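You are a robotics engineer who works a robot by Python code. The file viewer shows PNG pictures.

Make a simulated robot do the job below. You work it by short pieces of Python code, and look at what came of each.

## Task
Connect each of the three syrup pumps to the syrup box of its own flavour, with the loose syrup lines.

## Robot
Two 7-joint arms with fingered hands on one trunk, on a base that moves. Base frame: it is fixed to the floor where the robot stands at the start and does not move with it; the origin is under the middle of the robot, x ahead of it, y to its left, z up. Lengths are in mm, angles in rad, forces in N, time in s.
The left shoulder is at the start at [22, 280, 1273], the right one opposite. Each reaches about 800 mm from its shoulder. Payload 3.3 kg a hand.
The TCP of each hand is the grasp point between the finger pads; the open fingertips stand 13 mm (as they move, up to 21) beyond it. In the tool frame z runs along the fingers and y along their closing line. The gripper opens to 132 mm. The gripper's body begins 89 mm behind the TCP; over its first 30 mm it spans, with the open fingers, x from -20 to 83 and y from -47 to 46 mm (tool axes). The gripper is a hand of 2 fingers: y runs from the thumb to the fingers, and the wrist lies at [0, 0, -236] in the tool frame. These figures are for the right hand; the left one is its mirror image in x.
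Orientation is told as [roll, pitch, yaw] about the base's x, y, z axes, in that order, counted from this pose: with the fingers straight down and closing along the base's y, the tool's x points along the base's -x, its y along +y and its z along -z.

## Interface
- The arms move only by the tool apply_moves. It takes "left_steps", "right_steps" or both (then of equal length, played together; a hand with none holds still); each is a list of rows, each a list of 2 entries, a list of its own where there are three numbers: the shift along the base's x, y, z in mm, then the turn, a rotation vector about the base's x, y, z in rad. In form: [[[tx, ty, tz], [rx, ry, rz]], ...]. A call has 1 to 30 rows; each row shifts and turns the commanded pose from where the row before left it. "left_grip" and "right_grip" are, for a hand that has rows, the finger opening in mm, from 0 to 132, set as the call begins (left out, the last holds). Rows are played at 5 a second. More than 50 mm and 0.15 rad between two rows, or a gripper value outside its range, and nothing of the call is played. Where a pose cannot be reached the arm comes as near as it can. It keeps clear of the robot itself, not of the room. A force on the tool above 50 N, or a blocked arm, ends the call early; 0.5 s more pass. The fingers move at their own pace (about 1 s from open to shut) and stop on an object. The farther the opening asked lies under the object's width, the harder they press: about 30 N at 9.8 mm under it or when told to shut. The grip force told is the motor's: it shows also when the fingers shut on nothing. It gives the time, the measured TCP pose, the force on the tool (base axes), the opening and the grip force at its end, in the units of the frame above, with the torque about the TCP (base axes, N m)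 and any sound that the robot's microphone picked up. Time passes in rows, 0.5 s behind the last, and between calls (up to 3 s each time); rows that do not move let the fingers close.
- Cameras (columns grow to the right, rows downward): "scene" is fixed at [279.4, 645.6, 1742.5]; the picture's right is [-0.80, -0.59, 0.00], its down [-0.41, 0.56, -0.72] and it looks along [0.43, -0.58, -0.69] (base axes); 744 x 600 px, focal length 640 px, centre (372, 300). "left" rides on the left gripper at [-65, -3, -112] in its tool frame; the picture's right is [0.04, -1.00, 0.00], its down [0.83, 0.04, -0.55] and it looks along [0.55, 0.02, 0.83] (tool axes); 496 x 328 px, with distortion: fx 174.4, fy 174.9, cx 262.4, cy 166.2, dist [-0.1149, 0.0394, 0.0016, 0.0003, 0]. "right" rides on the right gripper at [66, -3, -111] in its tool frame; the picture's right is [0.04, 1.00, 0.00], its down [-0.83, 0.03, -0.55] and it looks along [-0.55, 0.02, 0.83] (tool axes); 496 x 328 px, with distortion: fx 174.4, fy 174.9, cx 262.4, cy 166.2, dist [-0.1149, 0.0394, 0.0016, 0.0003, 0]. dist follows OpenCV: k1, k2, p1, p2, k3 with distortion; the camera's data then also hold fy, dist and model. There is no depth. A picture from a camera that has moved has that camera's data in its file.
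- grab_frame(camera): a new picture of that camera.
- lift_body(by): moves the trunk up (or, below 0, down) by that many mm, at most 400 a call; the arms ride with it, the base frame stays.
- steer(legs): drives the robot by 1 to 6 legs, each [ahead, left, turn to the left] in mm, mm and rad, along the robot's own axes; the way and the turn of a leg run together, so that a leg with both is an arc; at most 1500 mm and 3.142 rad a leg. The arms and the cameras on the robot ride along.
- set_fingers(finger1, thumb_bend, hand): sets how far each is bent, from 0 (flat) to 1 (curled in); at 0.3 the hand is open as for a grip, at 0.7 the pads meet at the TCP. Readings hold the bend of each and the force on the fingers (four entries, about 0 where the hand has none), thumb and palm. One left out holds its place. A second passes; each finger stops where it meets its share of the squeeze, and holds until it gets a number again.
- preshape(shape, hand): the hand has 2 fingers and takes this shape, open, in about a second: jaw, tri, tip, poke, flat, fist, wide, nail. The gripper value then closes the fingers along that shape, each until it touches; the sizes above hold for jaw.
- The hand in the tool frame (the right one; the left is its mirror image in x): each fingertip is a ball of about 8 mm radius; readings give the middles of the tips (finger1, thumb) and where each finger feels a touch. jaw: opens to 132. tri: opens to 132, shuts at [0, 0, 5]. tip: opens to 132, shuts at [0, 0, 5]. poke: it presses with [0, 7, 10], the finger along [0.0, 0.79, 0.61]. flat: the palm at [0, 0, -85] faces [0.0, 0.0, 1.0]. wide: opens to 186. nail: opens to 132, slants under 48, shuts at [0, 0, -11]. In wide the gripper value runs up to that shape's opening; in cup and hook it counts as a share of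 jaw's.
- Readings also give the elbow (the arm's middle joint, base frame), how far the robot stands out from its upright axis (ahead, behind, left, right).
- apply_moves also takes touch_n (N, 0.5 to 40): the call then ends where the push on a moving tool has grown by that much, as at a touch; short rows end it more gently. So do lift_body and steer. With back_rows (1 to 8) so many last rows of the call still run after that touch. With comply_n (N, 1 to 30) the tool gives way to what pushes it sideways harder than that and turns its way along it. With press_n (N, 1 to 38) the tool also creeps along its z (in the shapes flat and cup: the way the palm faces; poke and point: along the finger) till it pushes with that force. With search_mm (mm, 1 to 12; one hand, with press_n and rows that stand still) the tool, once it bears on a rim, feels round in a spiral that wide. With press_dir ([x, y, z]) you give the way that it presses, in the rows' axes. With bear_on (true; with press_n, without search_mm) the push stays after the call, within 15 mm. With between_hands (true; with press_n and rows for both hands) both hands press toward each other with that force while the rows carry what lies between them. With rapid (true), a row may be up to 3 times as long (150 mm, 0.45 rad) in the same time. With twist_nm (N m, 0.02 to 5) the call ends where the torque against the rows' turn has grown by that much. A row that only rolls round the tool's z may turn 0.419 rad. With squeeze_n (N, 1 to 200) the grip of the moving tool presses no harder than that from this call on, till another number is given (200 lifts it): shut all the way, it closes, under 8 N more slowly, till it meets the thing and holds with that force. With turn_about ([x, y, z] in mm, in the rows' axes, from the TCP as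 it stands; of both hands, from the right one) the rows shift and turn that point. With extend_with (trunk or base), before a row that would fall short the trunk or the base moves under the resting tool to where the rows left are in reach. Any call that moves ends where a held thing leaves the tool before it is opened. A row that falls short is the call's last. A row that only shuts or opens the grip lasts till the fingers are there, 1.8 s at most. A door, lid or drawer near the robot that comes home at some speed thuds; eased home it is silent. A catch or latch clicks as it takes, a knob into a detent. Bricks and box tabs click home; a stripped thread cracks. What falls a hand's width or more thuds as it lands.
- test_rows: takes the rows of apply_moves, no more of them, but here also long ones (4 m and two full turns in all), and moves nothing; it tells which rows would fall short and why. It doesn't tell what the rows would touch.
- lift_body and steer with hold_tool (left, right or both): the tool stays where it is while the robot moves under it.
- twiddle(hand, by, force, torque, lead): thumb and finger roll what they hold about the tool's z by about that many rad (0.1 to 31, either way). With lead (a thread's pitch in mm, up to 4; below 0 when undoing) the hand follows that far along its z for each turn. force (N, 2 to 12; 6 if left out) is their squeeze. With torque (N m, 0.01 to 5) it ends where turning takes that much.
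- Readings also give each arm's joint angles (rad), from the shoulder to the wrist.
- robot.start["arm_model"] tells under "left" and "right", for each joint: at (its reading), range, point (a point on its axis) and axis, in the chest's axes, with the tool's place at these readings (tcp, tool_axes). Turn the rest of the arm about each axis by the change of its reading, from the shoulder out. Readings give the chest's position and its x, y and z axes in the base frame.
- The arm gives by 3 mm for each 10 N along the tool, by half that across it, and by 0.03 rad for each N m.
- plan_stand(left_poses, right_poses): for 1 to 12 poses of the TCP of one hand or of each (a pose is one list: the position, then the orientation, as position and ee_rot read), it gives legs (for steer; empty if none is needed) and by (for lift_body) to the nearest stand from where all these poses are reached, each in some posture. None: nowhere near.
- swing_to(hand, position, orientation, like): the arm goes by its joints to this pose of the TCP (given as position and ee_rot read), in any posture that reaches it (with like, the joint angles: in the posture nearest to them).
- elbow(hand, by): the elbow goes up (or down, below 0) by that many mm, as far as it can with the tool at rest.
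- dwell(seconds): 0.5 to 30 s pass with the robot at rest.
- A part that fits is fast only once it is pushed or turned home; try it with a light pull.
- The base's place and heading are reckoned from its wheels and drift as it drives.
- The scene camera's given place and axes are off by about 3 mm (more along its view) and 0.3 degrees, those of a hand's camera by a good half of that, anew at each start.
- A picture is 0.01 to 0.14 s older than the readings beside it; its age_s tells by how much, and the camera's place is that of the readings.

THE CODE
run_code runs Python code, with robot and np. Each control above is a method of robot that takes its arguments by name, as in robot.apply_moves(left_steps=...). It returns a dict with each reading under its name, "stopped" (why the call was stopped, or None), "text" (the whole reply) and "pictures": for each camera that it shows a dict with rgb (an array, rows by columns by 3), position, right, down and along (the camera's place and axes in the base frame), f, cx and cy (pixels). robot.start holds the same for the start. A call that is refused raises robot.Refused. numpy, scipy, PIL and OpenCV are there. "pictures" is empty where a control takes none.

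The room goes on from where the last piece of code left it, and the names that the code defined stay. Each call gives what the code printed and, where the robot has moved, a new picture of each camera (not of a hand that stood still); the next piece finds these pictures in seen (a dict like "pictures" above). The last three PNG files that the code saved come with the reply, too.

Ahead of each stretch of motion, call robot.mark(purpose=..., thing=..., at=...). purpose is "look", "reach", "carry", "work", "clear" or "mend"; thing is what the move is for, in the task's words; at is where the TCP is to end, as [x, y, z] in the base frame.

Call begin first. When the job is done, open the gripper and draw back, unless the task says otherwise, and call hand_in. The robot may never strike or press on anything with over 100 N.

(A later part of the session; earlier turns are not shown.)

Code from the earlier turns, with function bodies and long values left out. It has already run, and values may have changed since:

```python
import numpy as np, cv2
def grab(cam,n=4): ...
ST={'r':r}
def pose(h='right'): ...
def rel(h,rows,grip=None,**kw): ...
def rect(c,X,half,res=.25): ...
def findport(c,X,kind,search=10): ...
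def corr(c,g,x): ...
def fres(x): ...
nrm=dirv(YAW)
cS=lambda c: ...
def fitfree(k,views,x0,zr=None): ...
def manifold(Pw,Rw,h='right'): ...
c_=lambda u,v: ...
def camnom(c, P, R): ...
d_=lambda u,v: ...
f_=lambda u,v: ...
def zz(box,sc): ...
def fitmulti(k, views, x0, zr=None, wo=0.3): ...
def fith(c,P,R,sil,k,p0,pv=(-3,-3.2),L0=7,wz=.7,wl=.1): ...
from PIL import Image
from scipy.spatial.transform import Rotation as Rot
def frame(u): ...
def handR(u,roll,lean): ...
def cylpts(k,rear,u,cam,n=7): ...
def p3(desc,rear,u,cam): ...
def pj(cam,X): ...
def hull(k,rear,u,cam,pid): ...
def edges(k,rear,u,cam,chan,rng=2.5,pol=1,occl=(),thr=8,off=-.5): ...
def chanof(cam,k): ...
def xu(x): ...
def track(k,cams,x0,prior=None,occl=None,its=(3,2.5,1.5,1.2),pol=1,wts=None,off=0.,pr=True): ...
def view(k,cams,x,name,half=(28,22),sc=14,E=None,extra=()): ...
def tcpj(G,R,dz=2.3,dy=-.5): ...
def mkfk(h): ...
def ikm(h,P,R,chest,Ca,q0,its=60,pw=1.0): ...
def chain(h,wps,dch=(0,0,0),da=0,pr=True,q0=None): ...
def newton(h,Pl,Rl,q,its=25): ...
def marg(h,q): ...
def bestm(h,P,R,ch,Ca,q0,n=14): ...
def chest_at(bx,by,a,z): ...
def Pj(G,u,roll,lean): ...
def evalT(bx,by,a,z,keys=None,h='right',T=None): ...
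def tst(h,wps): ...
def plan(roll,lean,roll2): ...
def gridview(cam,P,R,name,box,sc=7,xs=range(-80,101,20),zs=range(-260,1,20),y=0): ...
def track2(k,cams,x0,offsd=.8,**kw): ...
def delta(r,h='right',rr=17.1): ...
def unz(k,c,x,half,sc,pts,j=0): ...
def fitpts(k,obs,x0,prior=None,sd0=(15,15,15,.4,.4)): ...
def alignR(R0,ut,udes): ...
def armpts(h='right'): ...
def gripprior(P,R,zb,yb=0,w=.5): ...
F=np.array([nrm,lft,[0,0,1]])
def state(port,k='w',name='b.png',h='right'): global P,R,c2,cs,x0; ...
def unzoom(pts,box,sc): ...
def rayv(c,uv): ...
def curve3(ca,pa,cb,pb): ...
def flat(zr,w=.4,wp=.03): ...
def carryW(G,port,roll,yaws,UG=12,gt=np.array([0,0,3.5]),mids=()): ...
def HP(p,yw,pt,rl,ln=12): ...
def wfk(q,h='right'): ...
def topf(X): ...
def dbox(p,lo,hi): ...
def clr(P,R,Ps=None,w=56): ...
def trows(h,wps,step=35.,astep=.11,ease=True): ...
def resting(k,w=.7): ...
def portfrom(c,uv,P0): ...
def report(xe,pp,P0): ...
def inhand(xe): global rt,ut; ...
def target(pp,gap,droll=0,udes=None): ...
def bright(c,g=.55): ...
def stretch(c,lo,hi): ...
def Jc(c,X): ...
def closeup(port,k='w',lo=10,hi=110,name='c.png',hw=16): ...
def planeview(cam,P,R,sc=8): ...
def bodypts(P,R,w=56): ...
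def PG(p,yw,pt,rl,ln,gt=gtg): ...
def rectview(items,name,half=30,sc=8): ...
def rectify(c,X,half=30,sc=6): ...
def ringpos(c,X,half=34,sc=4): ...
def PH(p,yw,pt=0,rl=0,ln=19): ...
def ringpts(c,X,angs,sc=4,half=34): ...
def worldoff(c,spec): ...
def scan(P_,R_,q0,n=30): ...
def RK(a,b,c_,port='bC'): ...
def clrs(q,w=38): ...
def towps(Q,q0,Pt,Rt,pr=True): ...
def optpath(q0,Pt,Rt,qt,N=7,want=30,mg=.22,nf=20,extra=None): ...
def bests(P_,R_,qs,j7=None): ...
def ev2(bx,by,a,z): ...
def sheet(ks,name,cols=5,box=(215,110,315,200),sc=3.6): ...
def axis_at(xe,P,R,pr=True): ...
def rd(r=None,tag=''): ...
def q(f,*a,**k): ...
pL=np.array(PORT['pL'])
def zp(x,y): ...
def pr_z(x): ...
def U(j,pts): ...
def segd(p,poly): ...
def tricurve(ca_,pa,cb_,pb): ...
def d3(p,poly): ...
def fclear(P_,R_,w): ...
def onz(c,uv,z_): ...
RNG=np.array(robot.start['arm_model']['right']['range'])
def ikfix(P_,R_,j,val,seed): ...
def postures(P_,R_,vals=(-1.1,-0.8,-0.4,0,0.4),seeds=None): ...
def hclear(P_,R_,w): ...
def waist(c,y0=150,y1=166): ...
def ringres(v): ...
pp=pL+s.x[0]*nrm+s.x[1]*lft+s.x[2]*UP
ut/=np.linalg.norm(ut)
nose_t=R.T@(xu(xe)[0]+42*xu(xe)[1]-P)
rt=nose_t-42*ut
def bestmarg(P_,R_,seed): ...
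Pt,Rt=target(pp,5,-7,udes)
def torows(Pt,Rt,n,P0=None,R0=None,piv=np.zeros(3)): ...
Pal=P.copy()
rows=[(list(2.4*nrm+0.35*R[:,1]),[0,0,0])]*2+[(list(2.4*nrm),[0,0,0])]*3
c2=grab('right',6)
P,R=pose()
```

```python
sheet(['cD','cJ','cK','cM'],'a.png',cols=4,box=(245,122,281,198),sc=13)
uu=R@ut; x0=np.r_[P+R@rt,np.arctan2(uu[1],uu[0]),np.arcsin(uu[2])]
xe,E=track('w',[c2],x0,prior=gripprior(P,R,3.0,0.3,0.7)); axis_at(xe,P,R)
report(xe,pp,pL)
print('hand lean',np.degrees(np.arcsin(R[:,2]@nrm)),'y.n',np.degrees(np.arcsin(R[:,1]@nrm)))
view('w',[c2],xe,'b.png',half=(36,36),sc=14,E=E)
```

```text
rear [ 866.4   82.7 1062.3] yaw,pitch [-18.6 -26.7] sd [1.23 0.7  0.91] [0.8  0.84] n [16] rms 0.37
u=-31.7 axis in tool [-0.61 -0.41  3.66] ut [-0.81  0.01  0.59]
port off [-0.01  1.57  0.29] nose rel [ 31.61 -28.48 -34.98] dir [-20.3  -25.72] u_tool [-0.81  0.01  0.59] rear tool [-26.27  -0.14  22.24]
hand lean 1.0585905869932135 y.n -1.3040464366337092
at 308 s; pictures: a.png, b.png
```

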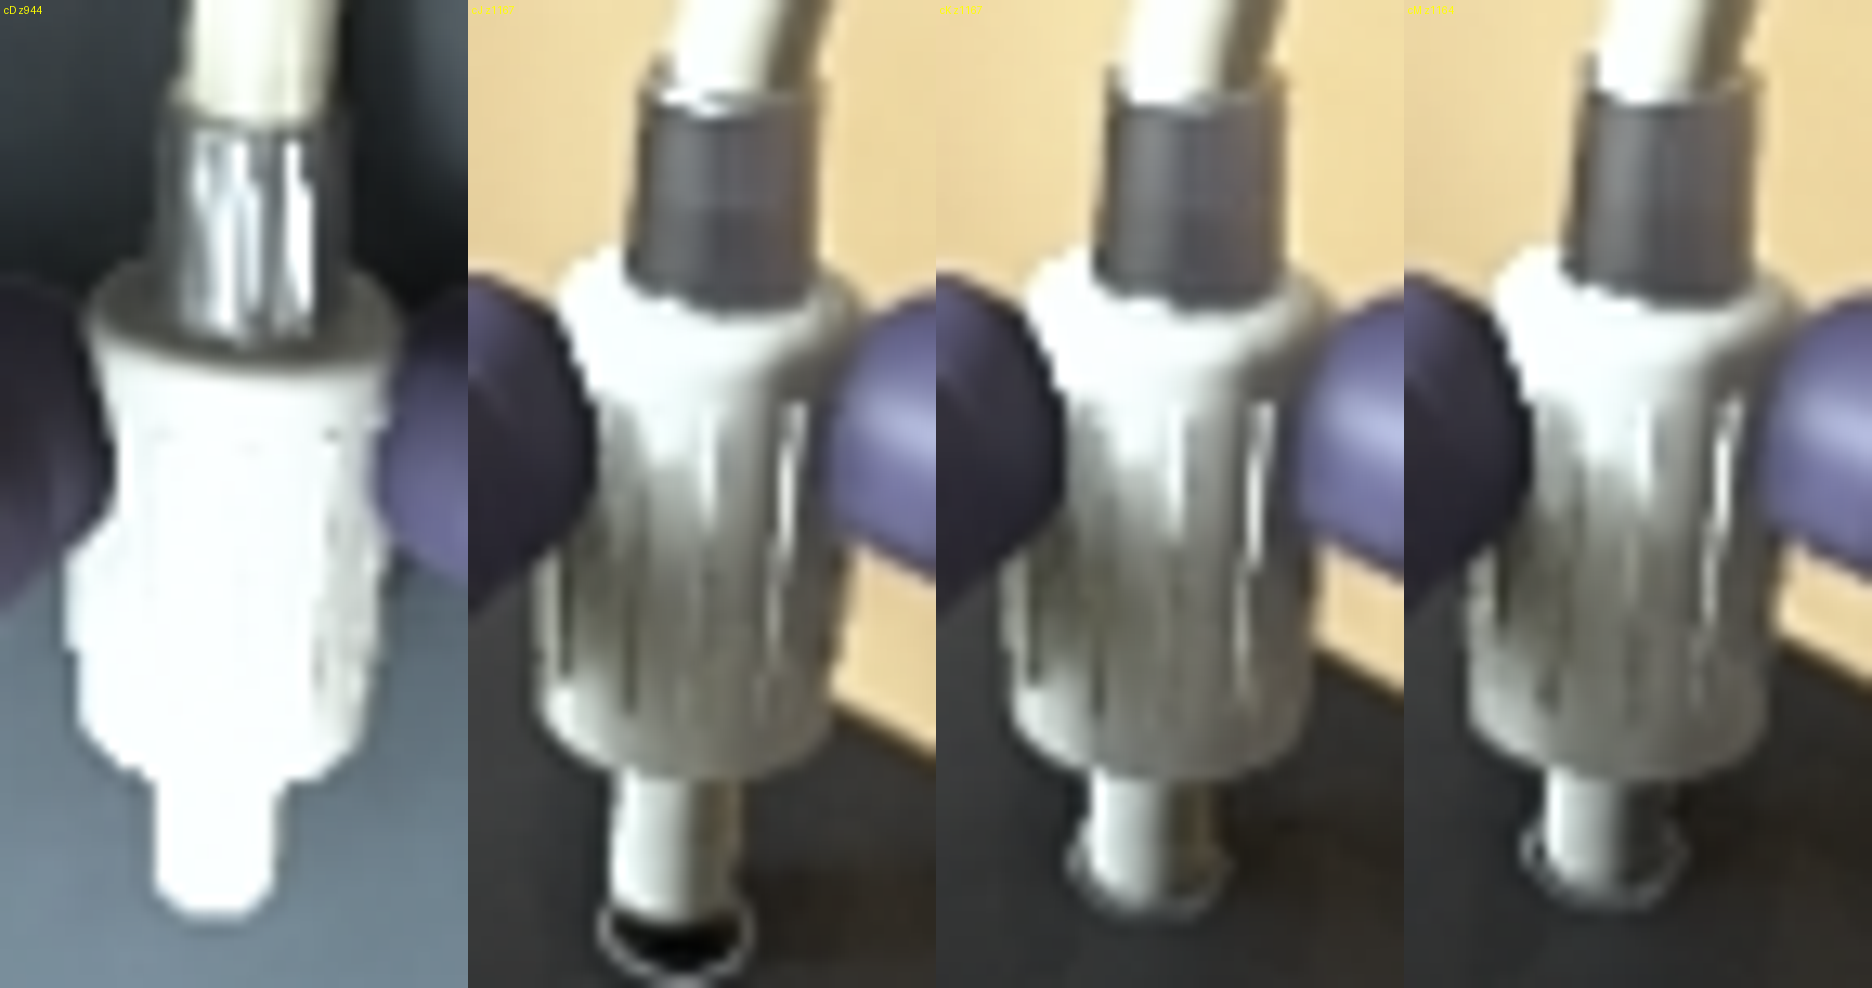

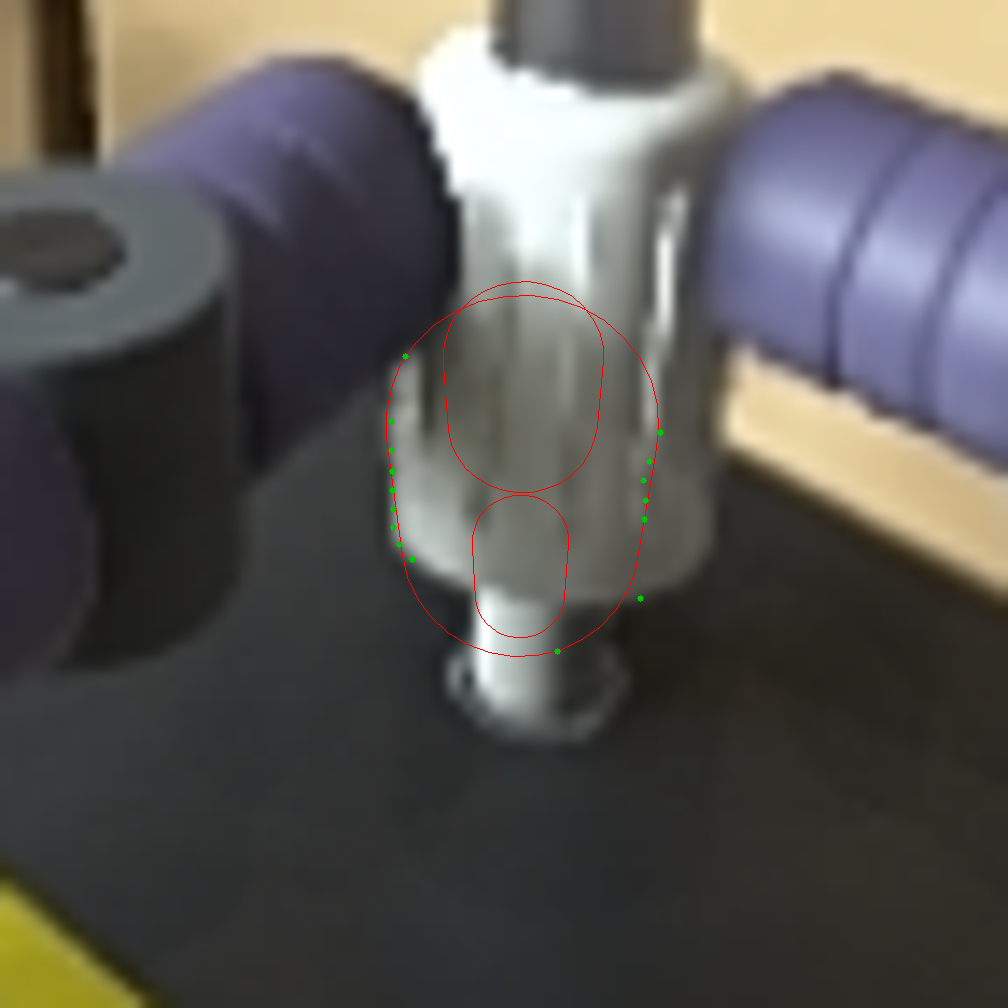

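```python
P,R=pose()
zp_=R[:,2]-nrm*(R[:,2]@nrm); zp_/=np.linalg.norm(zp_)
ax=np.cross(-zp_,nrm); ax/=np.linalg.norm(ax)   # turns -z (wrist side) toward nrm
tipw=P+R@nose_t
dR=Rot.from_rotvec(ax*np.radians(1.6)).as_matrix()
Rt=dR@R; Pt=tipw+dR@(P-tipw)-2.3*zp_
print('lean after',np.degrees(np.arcsin(Rt[:,2]@nrm)),np.round(F@(Pt-P),1),trows('right',[(Pt,Rt),(Pt+19*nrm,Rt)],step=8)[:200],np.round(clr(Pt+12.5*nrm,Rt,None,14),1))
rows=torows(Pt,Rt,3)+[([0,0,0],[0,0,0])]*3
q(rel,'right',rows,press_n=3.5,press_dir=[float(v) for v in nrm])
print(ST['r']['stopped']); rd(tag='swing'); print(ST['r']['right_joint angles']); print([l for l in ST['r']['text'].split('\n') if 'heard' in l])
c2=grab('right',6); P,R=pose(); cN=c2
print(np.round(F@(P-Pal),1))
sheet(['cD','cJ','cM','cN'],'a.png',cols=4,box=(245,122,281,198),sc=13)
```

```text
lean after -0.5414094130067877 [0.1 2.1 2.4] every row is in reach [5 5]
None
swing t=309.1 P=[838.2, 97.2, 1082.0] w=14.9 gf=26.0 ff=[23.4, 24.1] F=[-3.2, -1.4, 0.0] tips=[[0.4, 13.9, 3.8], [-0.3, -13.3, 2.9]] touch=[[0.1, 9.8, 4.6], [0.0, -8.3, 5.0]] delta (array([2.6, 5.3]), array([-1. ,  0.8]))
[-0.977, 2.262, -0.812, 0.806, -0.995, 1.136, 0.855]
[]
[7.4 3.2 1.4]
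at 309 s; pictures: scene, a.png
```

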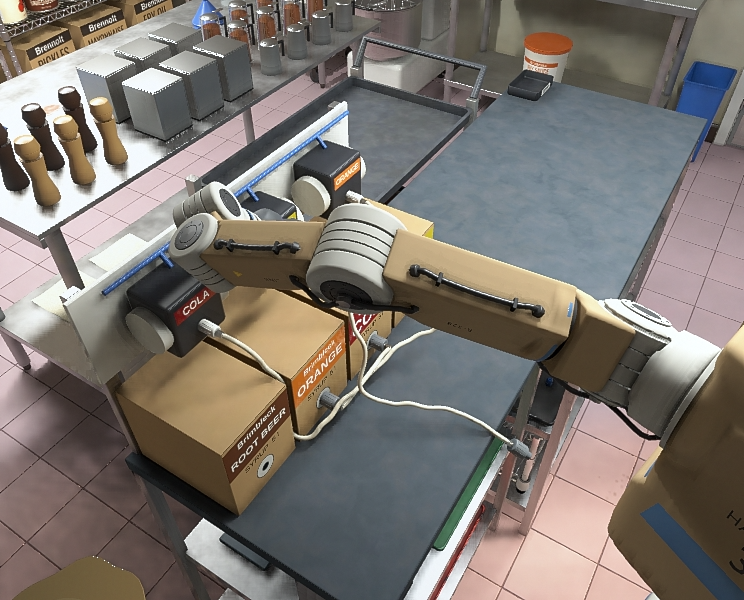

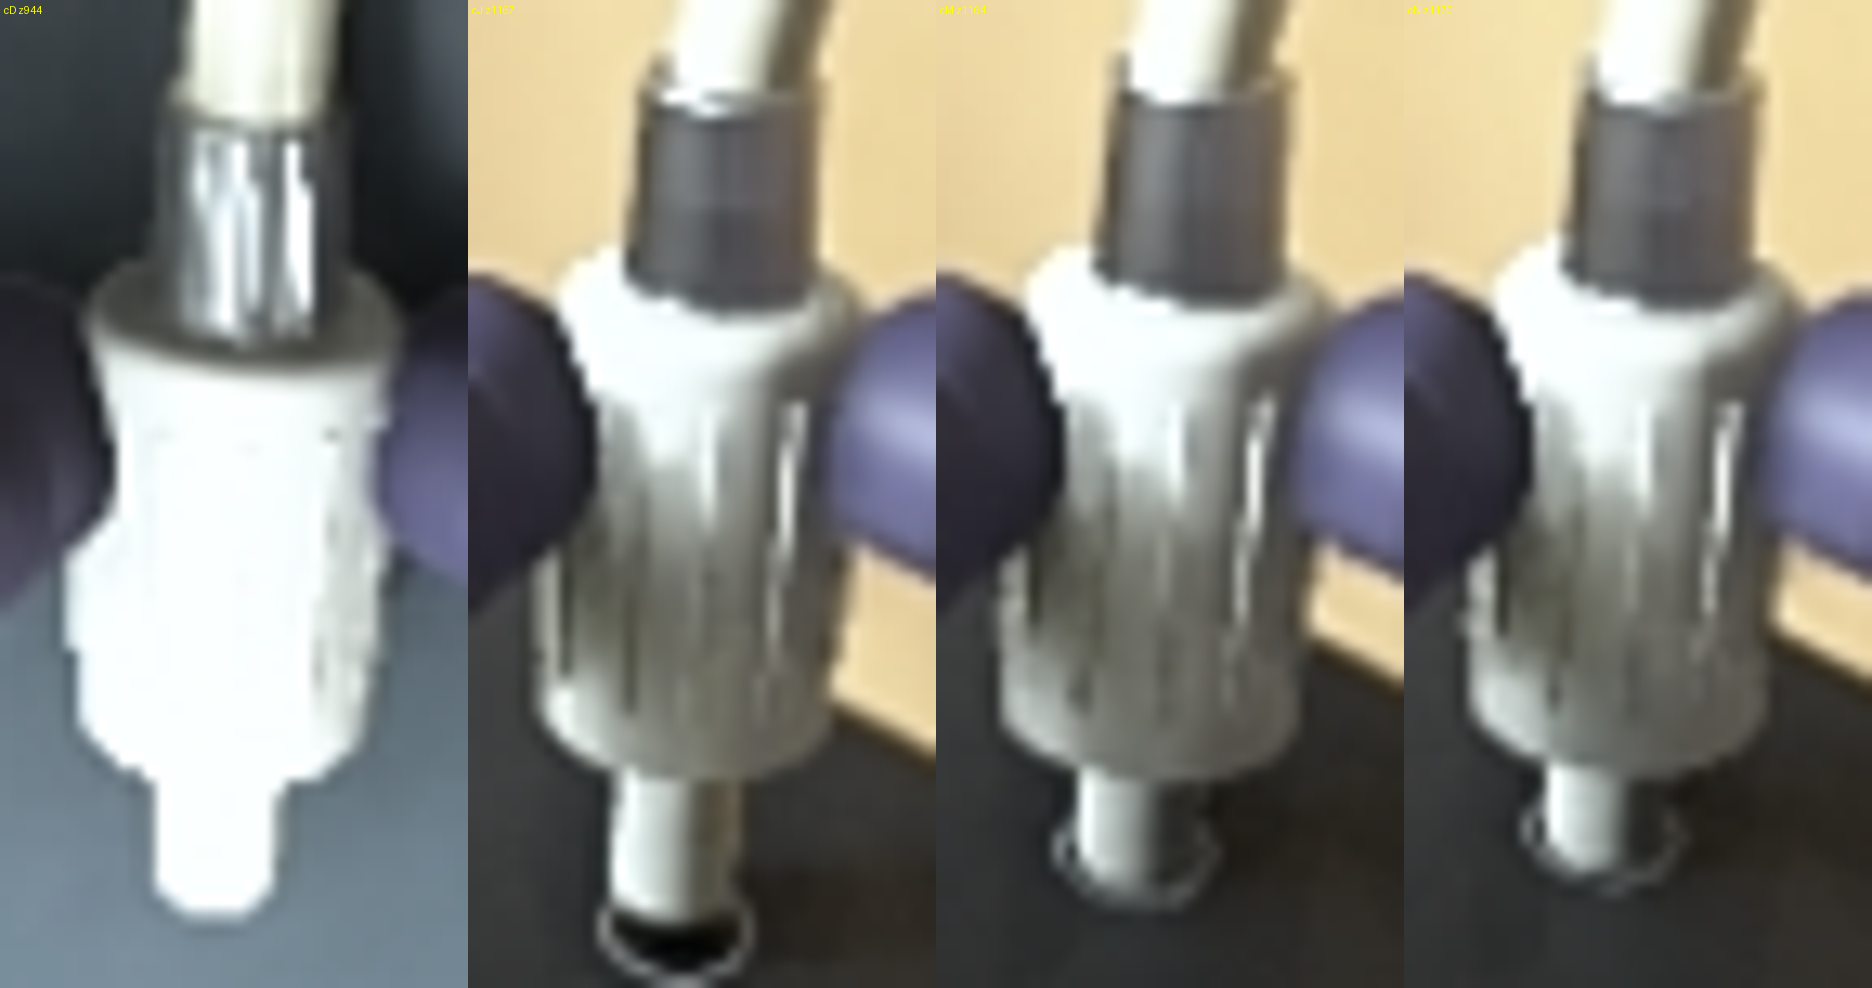

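```python
print(ST['r'].get('right_mean force'), np.round(R.T@np.array(ST['r']['right_mean force']),2))
P,R=pose()
rows=[(list(1.5*nrm-0.8*R[:,1]),[0,0,0])]+[(list(2.2*nrm),[0,0,0])]*4
q(rel,'right',rows,touch_n=6)
print(ST['r']['stopped']); rd(tag='push'); print(ST['r']['right_joint angles']); print([l for l in ST['r']['text'].split('\n') if 'heard' in l])
c2=grab('right',6); P,R=pose(); cO=c2
print(np.round(F@(P-Pal),1),np.round(R.T@np.array(ST['r']['right_contact_force']),2))
sheet(['cJ','cM','cN','cO'],'a.png',cols=4,box=(245,122,281,198),sc=13)
```

```text
[-3.3, -1.49, -0.53] [ 3.41 -0.49  1.23]
stopped in row 5 (right hand): the force on the tool changed by as much as was asked; the commanded pose now lies on the row's line, as far along as the tool got
push t=310.7 P=[843.4, 97.8, 1081.5] w=15.0 gf=26.1 ff=[24.3, 23.7] F=[0.6, 0.9, 0.9] tips=[[0.4, 13.9, 3.8], [-0.3, -13.3, 2.9]] touch=[[-0.2, 8.6, 4.9], [0.0, -7.6, 4.3]] delta (array([2.8, 3.3]), array([-1.5,  0.7]))
[-1.026, 2.248, -0.834, 0.747, -0.953, 1.201, 0.866]
[]
[12.6  3.4  0.9] [-0.65  0.04 -1.25]
at 311 s; pictures: scene, right, a.png
```

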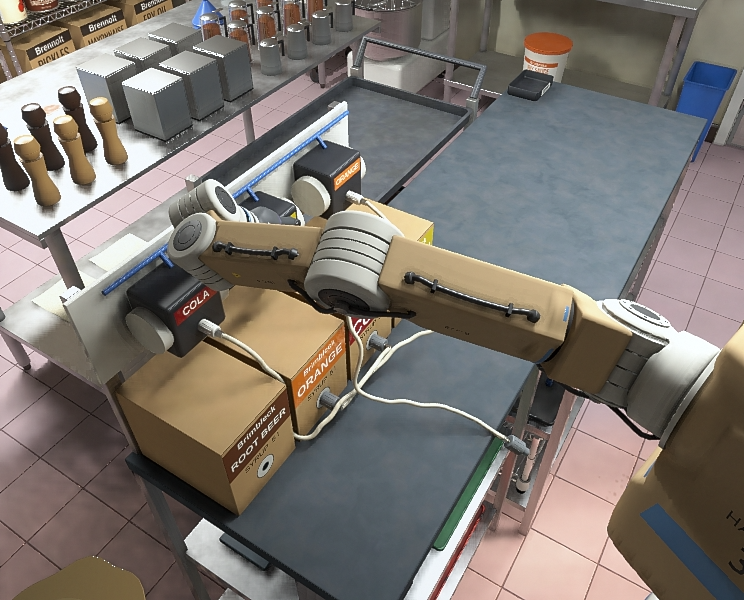

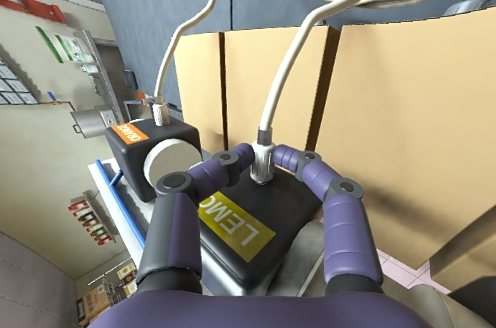

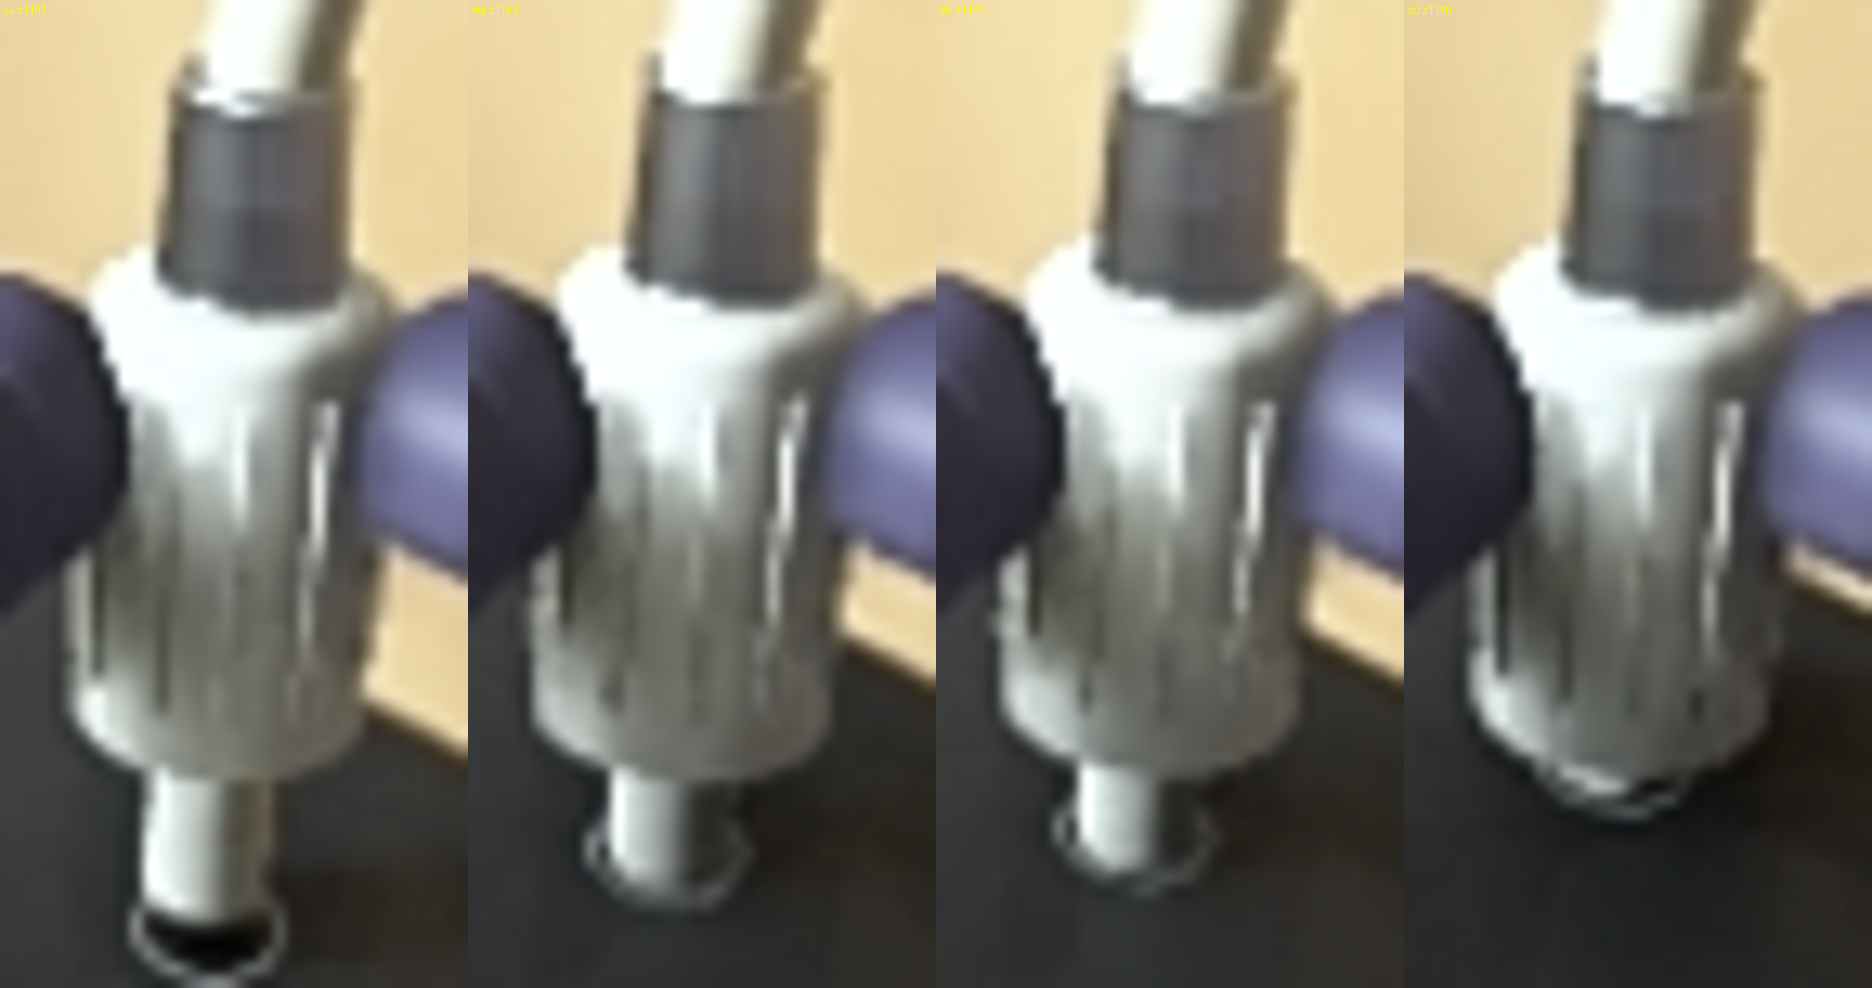

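```python
P,R=pose()
print(trows('right',[(P+12*nrm,R)],step=3)[:200])
rows=[(list(2.4*nrm),[0,0,0])]*5
q(rel,'right',rows,touch_n=20)
print(ST['r']['stopped']); rd(tag='home'); print(ST['r']['right_joint angles']); print([l for l in ST['r']['text'].split('\n') if 'hear' in l or 'sound' in l])
c2=grab('right',6); P,R=pose(); cP=c2
print(np.round(F@(P-Pal),1),np.round(R.T@np.array(ST['r']['right_contact_force']),2))
sheet(['cJ','cN','cO','cP'],'a.png',cols=4,box=(245,122,281,198),sc=13)
```

```text
every row is in reach
None
home t=312.2 P=[850.3, 98.2, 1083.5] w=15.1 gf=25.8 ff=[25.5, 23.8] F=[-16.0, 1.7, 1.5] tips=[[0.4, 13.9, 3.8], [-0.3, -13.3, 2.9]] touch=[[0.1, 10.2, 4.9], [-0.3, -8.4, 4.5]] delta (array([3.9, 4.3]), array([-1.1,  0. ]))
[-1.08, 2.238, -0.89, 0.7, -0.798, 1.279, 0.976]
['heard: snap']
[19.5  3.2  2.9] [15.82  1.69 -2.81]
at 312 s; pictures: scene, right, a.png
```

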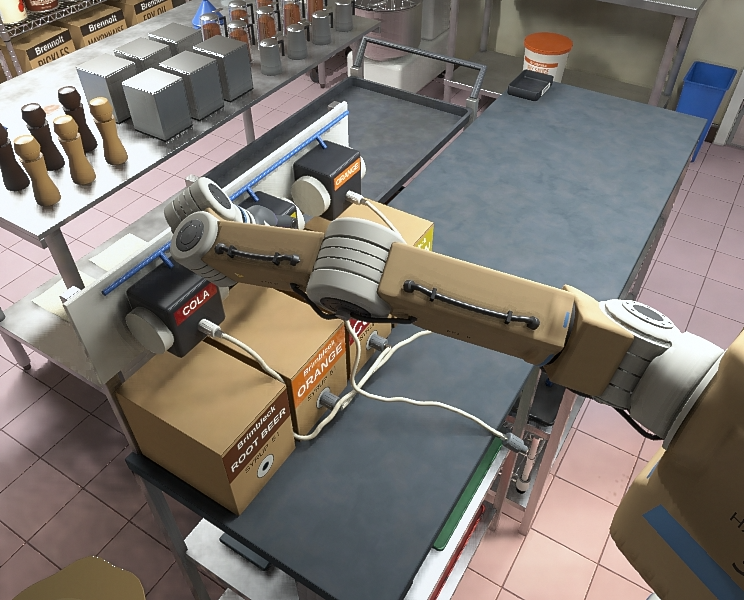

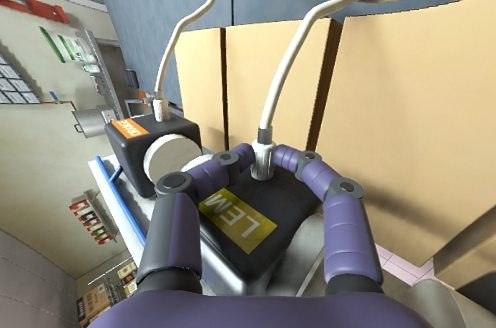

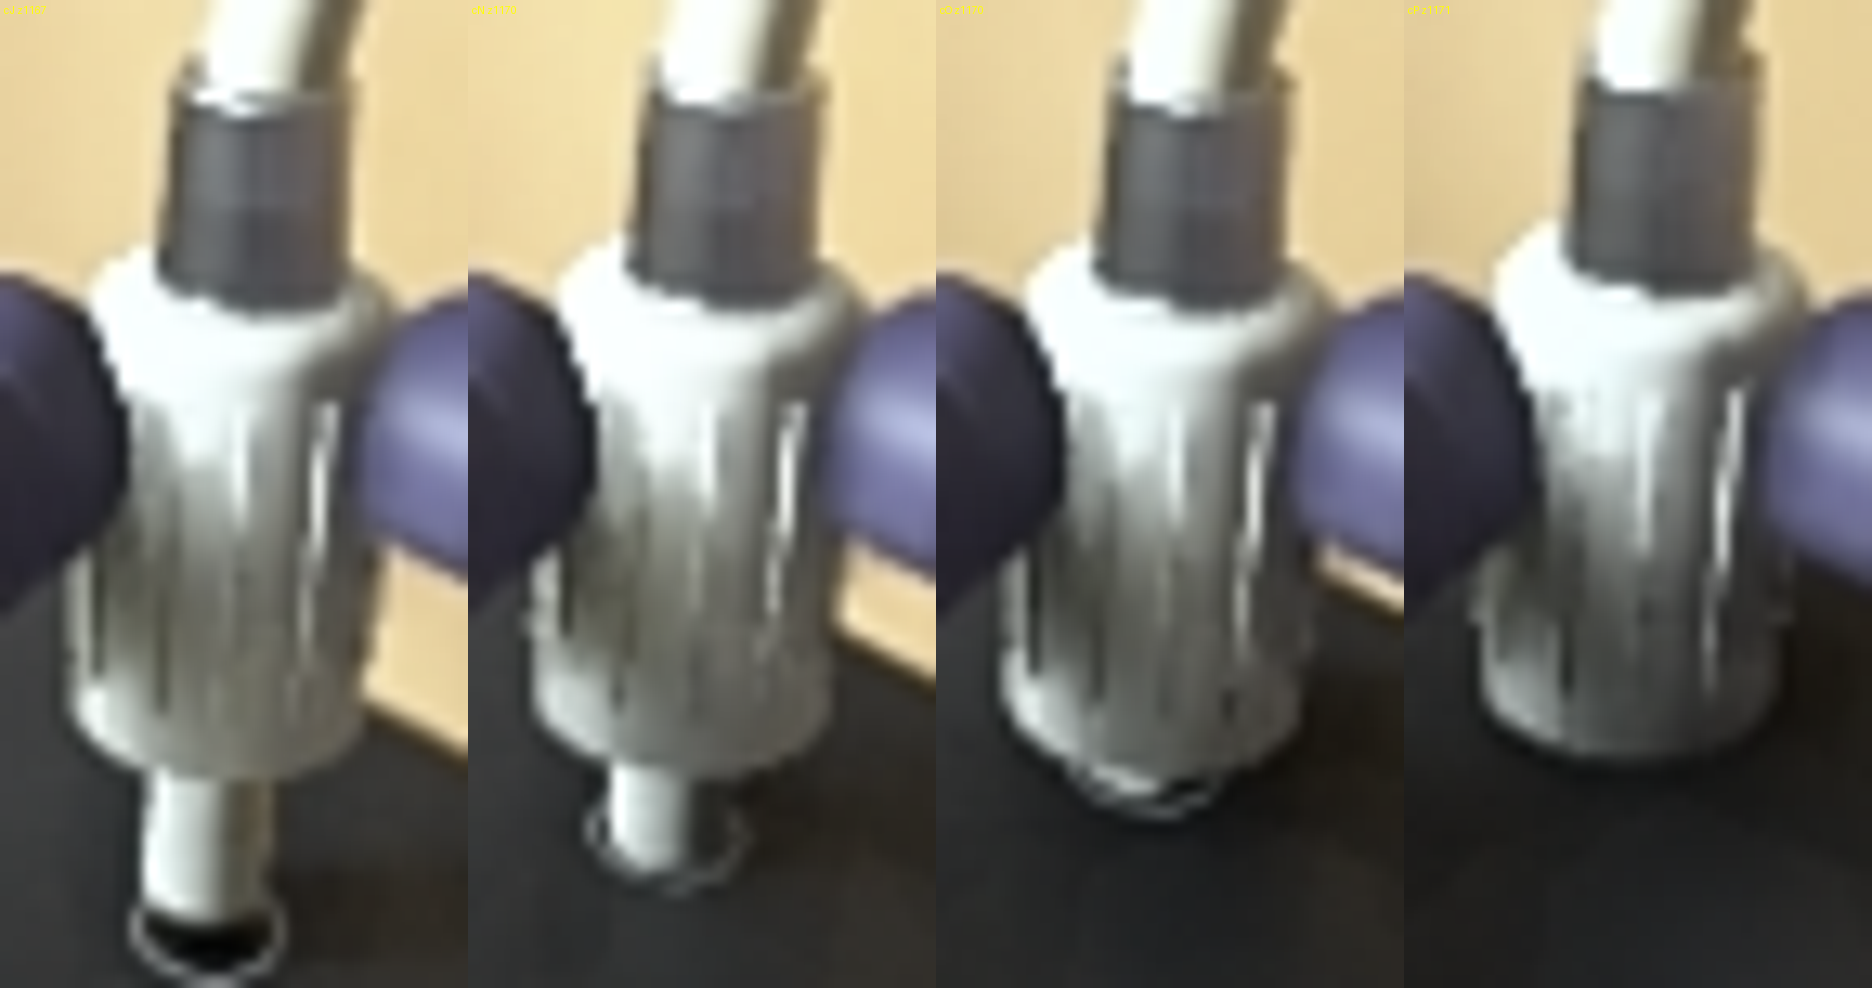

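```python
q(rel,'right',[(list(-2.4*nrm),[0,0,0])]*4)
rd(tag='pull'); print([l for l in ST['r']['text'].split('\n') if 'hear' in l])
f_=np.array(ST['r']['right_contact_force'])@nrm
if f_<2.5:
    q(rel,'right',[(list(-1.3*nrm),[0,0,0])]*2); rd(tag='pull2'); print([l for l in ST['r']['text'].split('\n') if 'hear' in l])
c2=grab('right',6); P,R=pose(); cQ=c2
print(np.round(F@(P-Pal),1))
sheet(['cO','cP','cQ'],'a.png',cols=3,box=(245,122,281,198),sc=13)
cs=grab('scene',8)
Image.fromarray(np.clip(cs['rgb'],0,255).astype(np.uint8)).crop((340,350,560,490)).resize((1540,980),Image.BICUBIC).save('b.png')
```

```text
pull t=313.6 P=[847.9, 97.6, 1082.2] w=15.0 gf=26.5 ff=[24.3, 23.8] F=[3.8, 1.6, 0.5] tips=[[0.4, 13.9, 3.8], [-0.3, -13.3, 2.9]] touch=[[-0.4, 8.9, 5.1], [0.0, -8.2, 3.3]] delta (array([3.4, 1.1]), array([-2.1,  0.8]))
[]
[17.1  2.8  1.6]
at 314 s; pictures: scene, left, a.png, b.png
```

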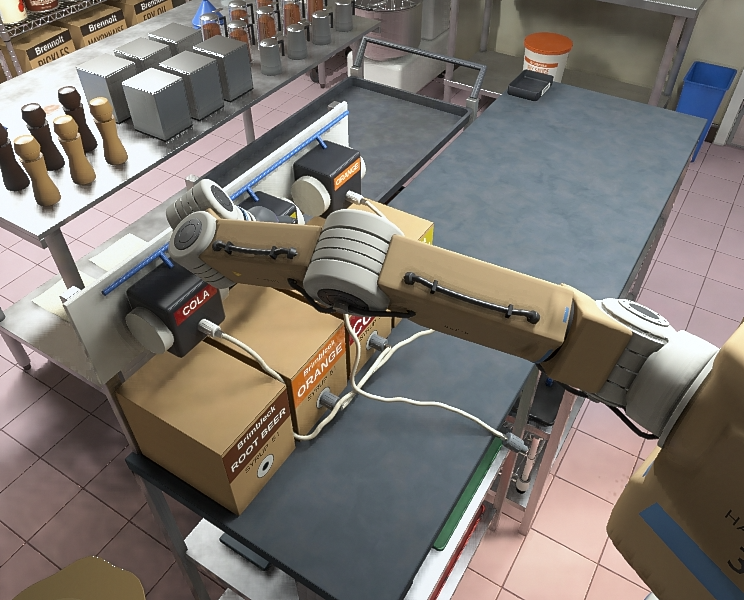

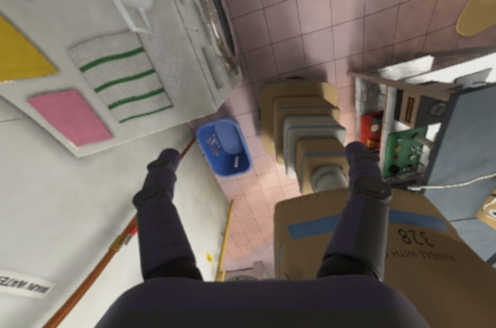

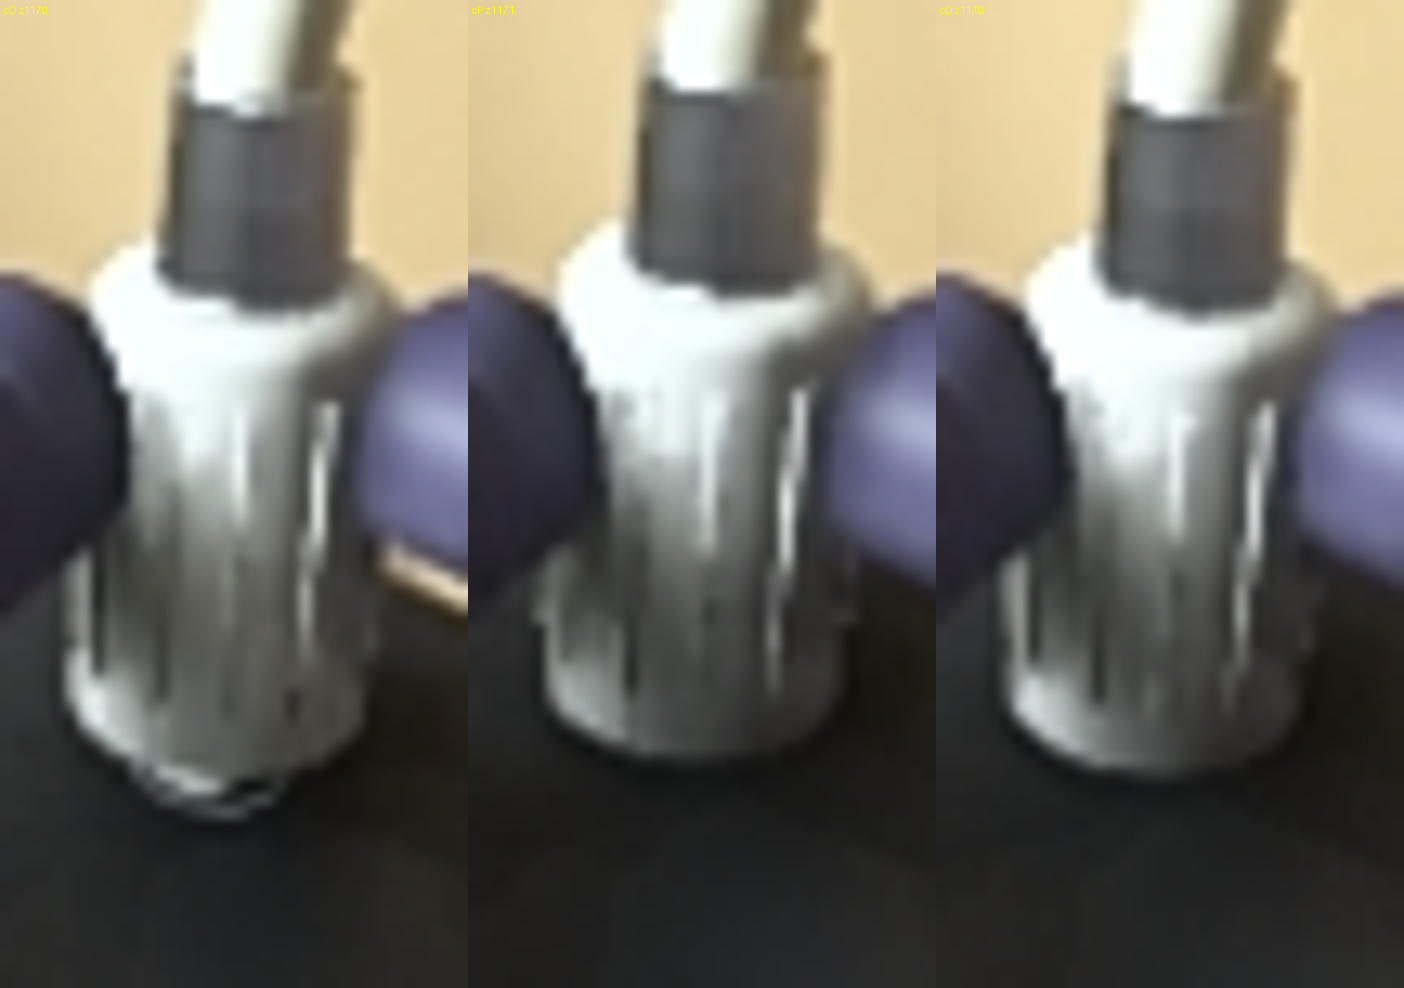

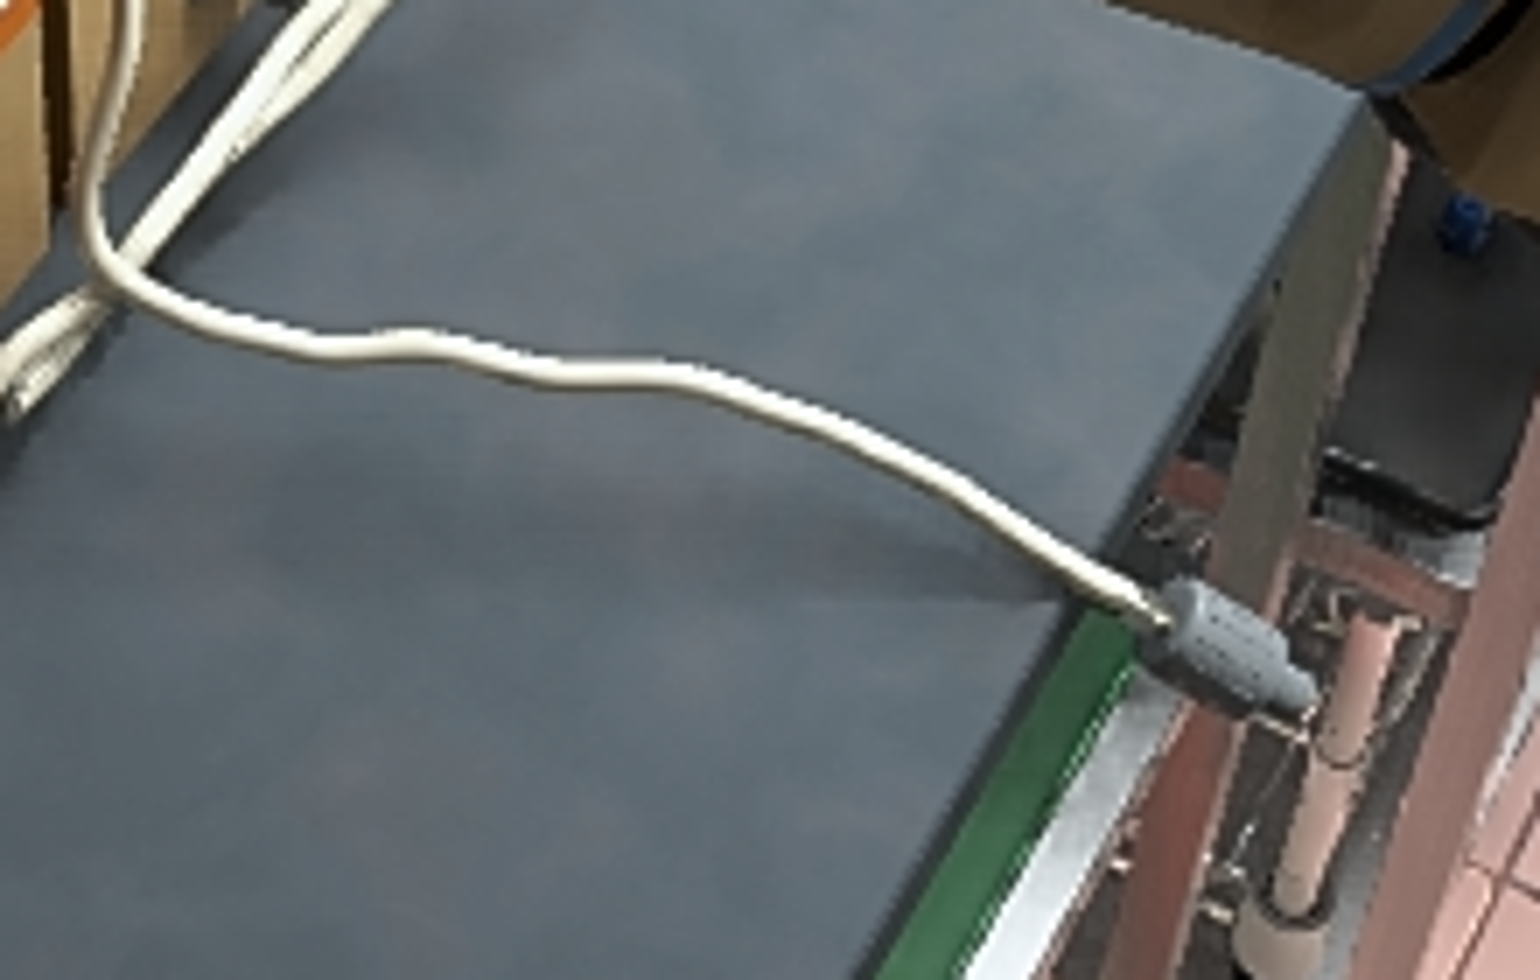

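```python
cl=grab('left',8)
im=Image.fromarray(np.clip(cl['rgb'],0,255).astype(np.uint8))
im.crop((380,150,496,220)).resize((1392,840),Image.BICUBIC).save('a.png')
csS=cS(cs)
def Zs_(x,y): return np.array([340+x/7-0.5,350+y/7-0.5])
for nm,uv in (('edge cross',Zs_(1090,582)),('rear',Zs_(1168,622)),('nose',Zs_(1308,705))):
    print(nm,[np.round(onz(csS,uv,z_)) for z_ in (826,815,800)],[np.round(pj(cl,onz(csS,uv,z_)[None]),0) for z_ in (826,815,800)])
print(cl['position'])
```

```text
edge cross [array([481.,  22., 826.]), array([484.,  15., 815.]), array([487.,   5., 800.])] [array([[428., 187.]]), array([[426., 186.]]), array([[424., 186.]])]
rear [array([461.,  21., 826.]), array([463.,  14., 815.]), array([466.,   3., 800.])] [array([[423., 188.]]), array([[421., 187.]]), array([[419., 187.]])]
nose [array([423.,  22., 826.]), array([425.,  14., 815.]), array([427.,   4., 800.])] [array([[414., 189.]]), array([[412., 189.]]), array([[410., 188.]])]
[-114.4  584.8 1337. ]
at 314 s; pictures: a.png
```

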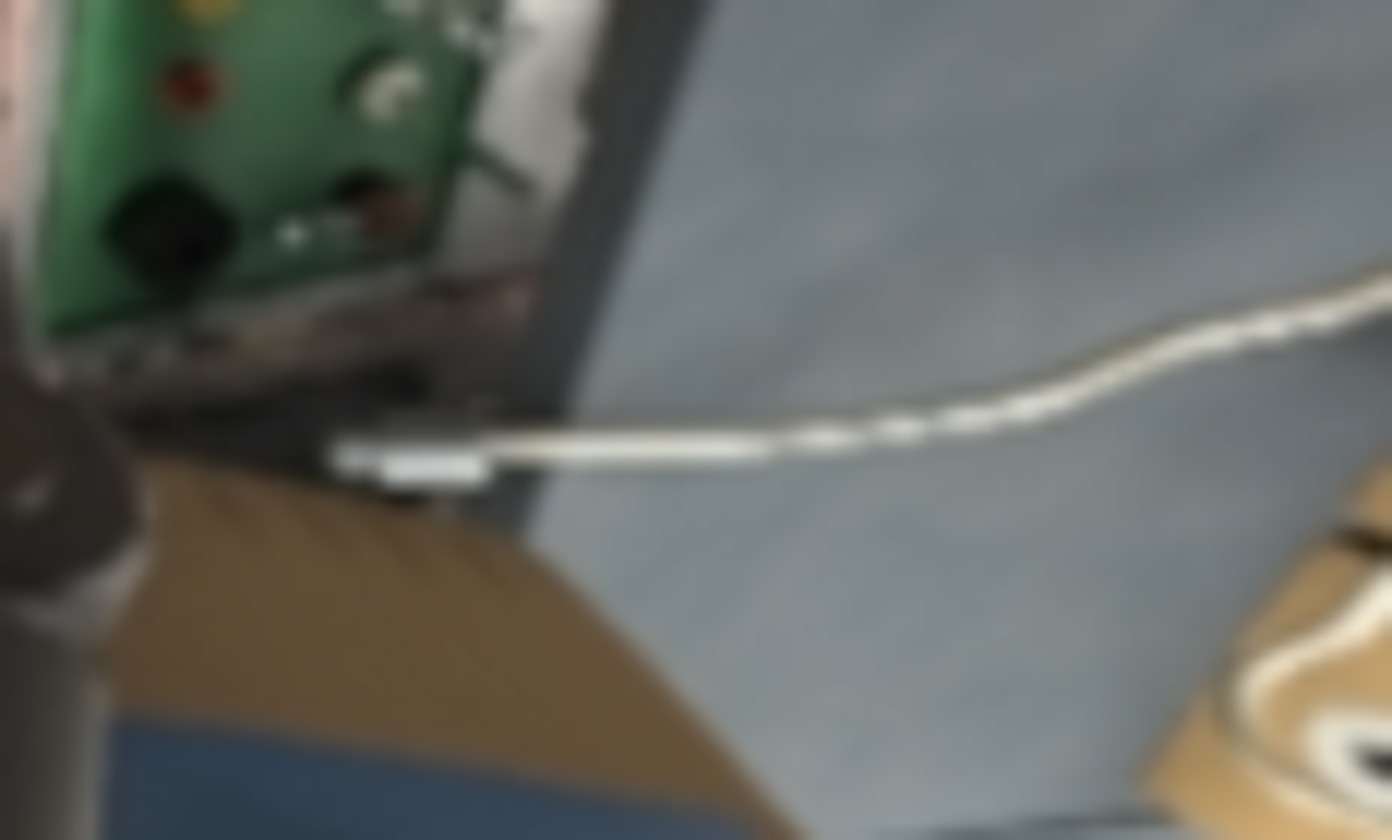

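```python
rng=np.random.default_rng(0)
def allpost(P_,R_,n=24):
    out=[]
    for i in range(n):
        sd=RNG[:,0]+(RNG[:,1]-RNG[:,0])*rng.uniform(0.1,0.9,7)
        q_,m_,e_=bestmarg(P_,R_,sd)
        if e_<0.3 and m_>0.0 and not any(np.abs(q_-o[0]).max()<0.5 for o in out): out.append((q_,m_))
    return sorted(out,key=lambda t:-t[1])
G1=np.array([451,14,815.])
print(ST['r']['chest position'],ST['r']['trunk travel left (down, up)'])
for dz in (0,90):
    for rl in (0,-25,25):
        Pk,Rk=PG(G1,-155,-32,rl,22)
        print('pick dz',dz,'roll',rl,np.round(clr(Pk,Rk,None,40)))
        for q_,m_ in allpost(Pk-[0,0,dz],Rk,14)[:4]: print('    ',np.round(q_,2),'%.2f'%m_,'elbow',np.round(wfk(q_)[2][3]+[0,0,dz]))
```

```text
[52.3, 157.6, 1238.2] [-519.0, 242.0]
pick dz 0 roll 0 [4 0]
pick dz 0 roll -25 [11  0]
pick dz 0 roll 25 [-11   2]
pick dz 90 roll 0 [4 0]
     [ 0.32 -0.29  2.24  2.12  0.9  -1.7  -0.55] 0.11 elbow [ 281.  209. 1050.]
pick dz 90 roll -25 [11  0]
     [ 0.55  0.94 -2.16  2.19 -1.16 -1.14 -0.54] 0.30 elbow [ 563.  183. 1155.]
     [-0.95 -0.15  0.09  2.18  1.22 -1.16  1.44] 0.20 elbow [ 260.  -81. 1141.]
     [-0.97  0.73 -0.64  2.19  1.14 -1.37  2.62] 0.18 elbow [ 486.  -70. 1182.]
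pick dz 90 roll 25 [-11   2]
     [-0.74  1.17 -1.6   1.73  1.2  -0.11 -2.85] 0.15 elbow [ 572.   -1. 1225.]
     [ 2.29  1.97  1.7   1.74  1.14 -0.09 -2.87] 0.13 elbow [ 571.   -9. 1233.]
     [-1.08 -0.12  1.11  1.72 -1.22 -0.12  2.41] 0.07 elbow [ 286. -118. 1184.]
at 314 s; pictures: none, as the robot has not moved
```

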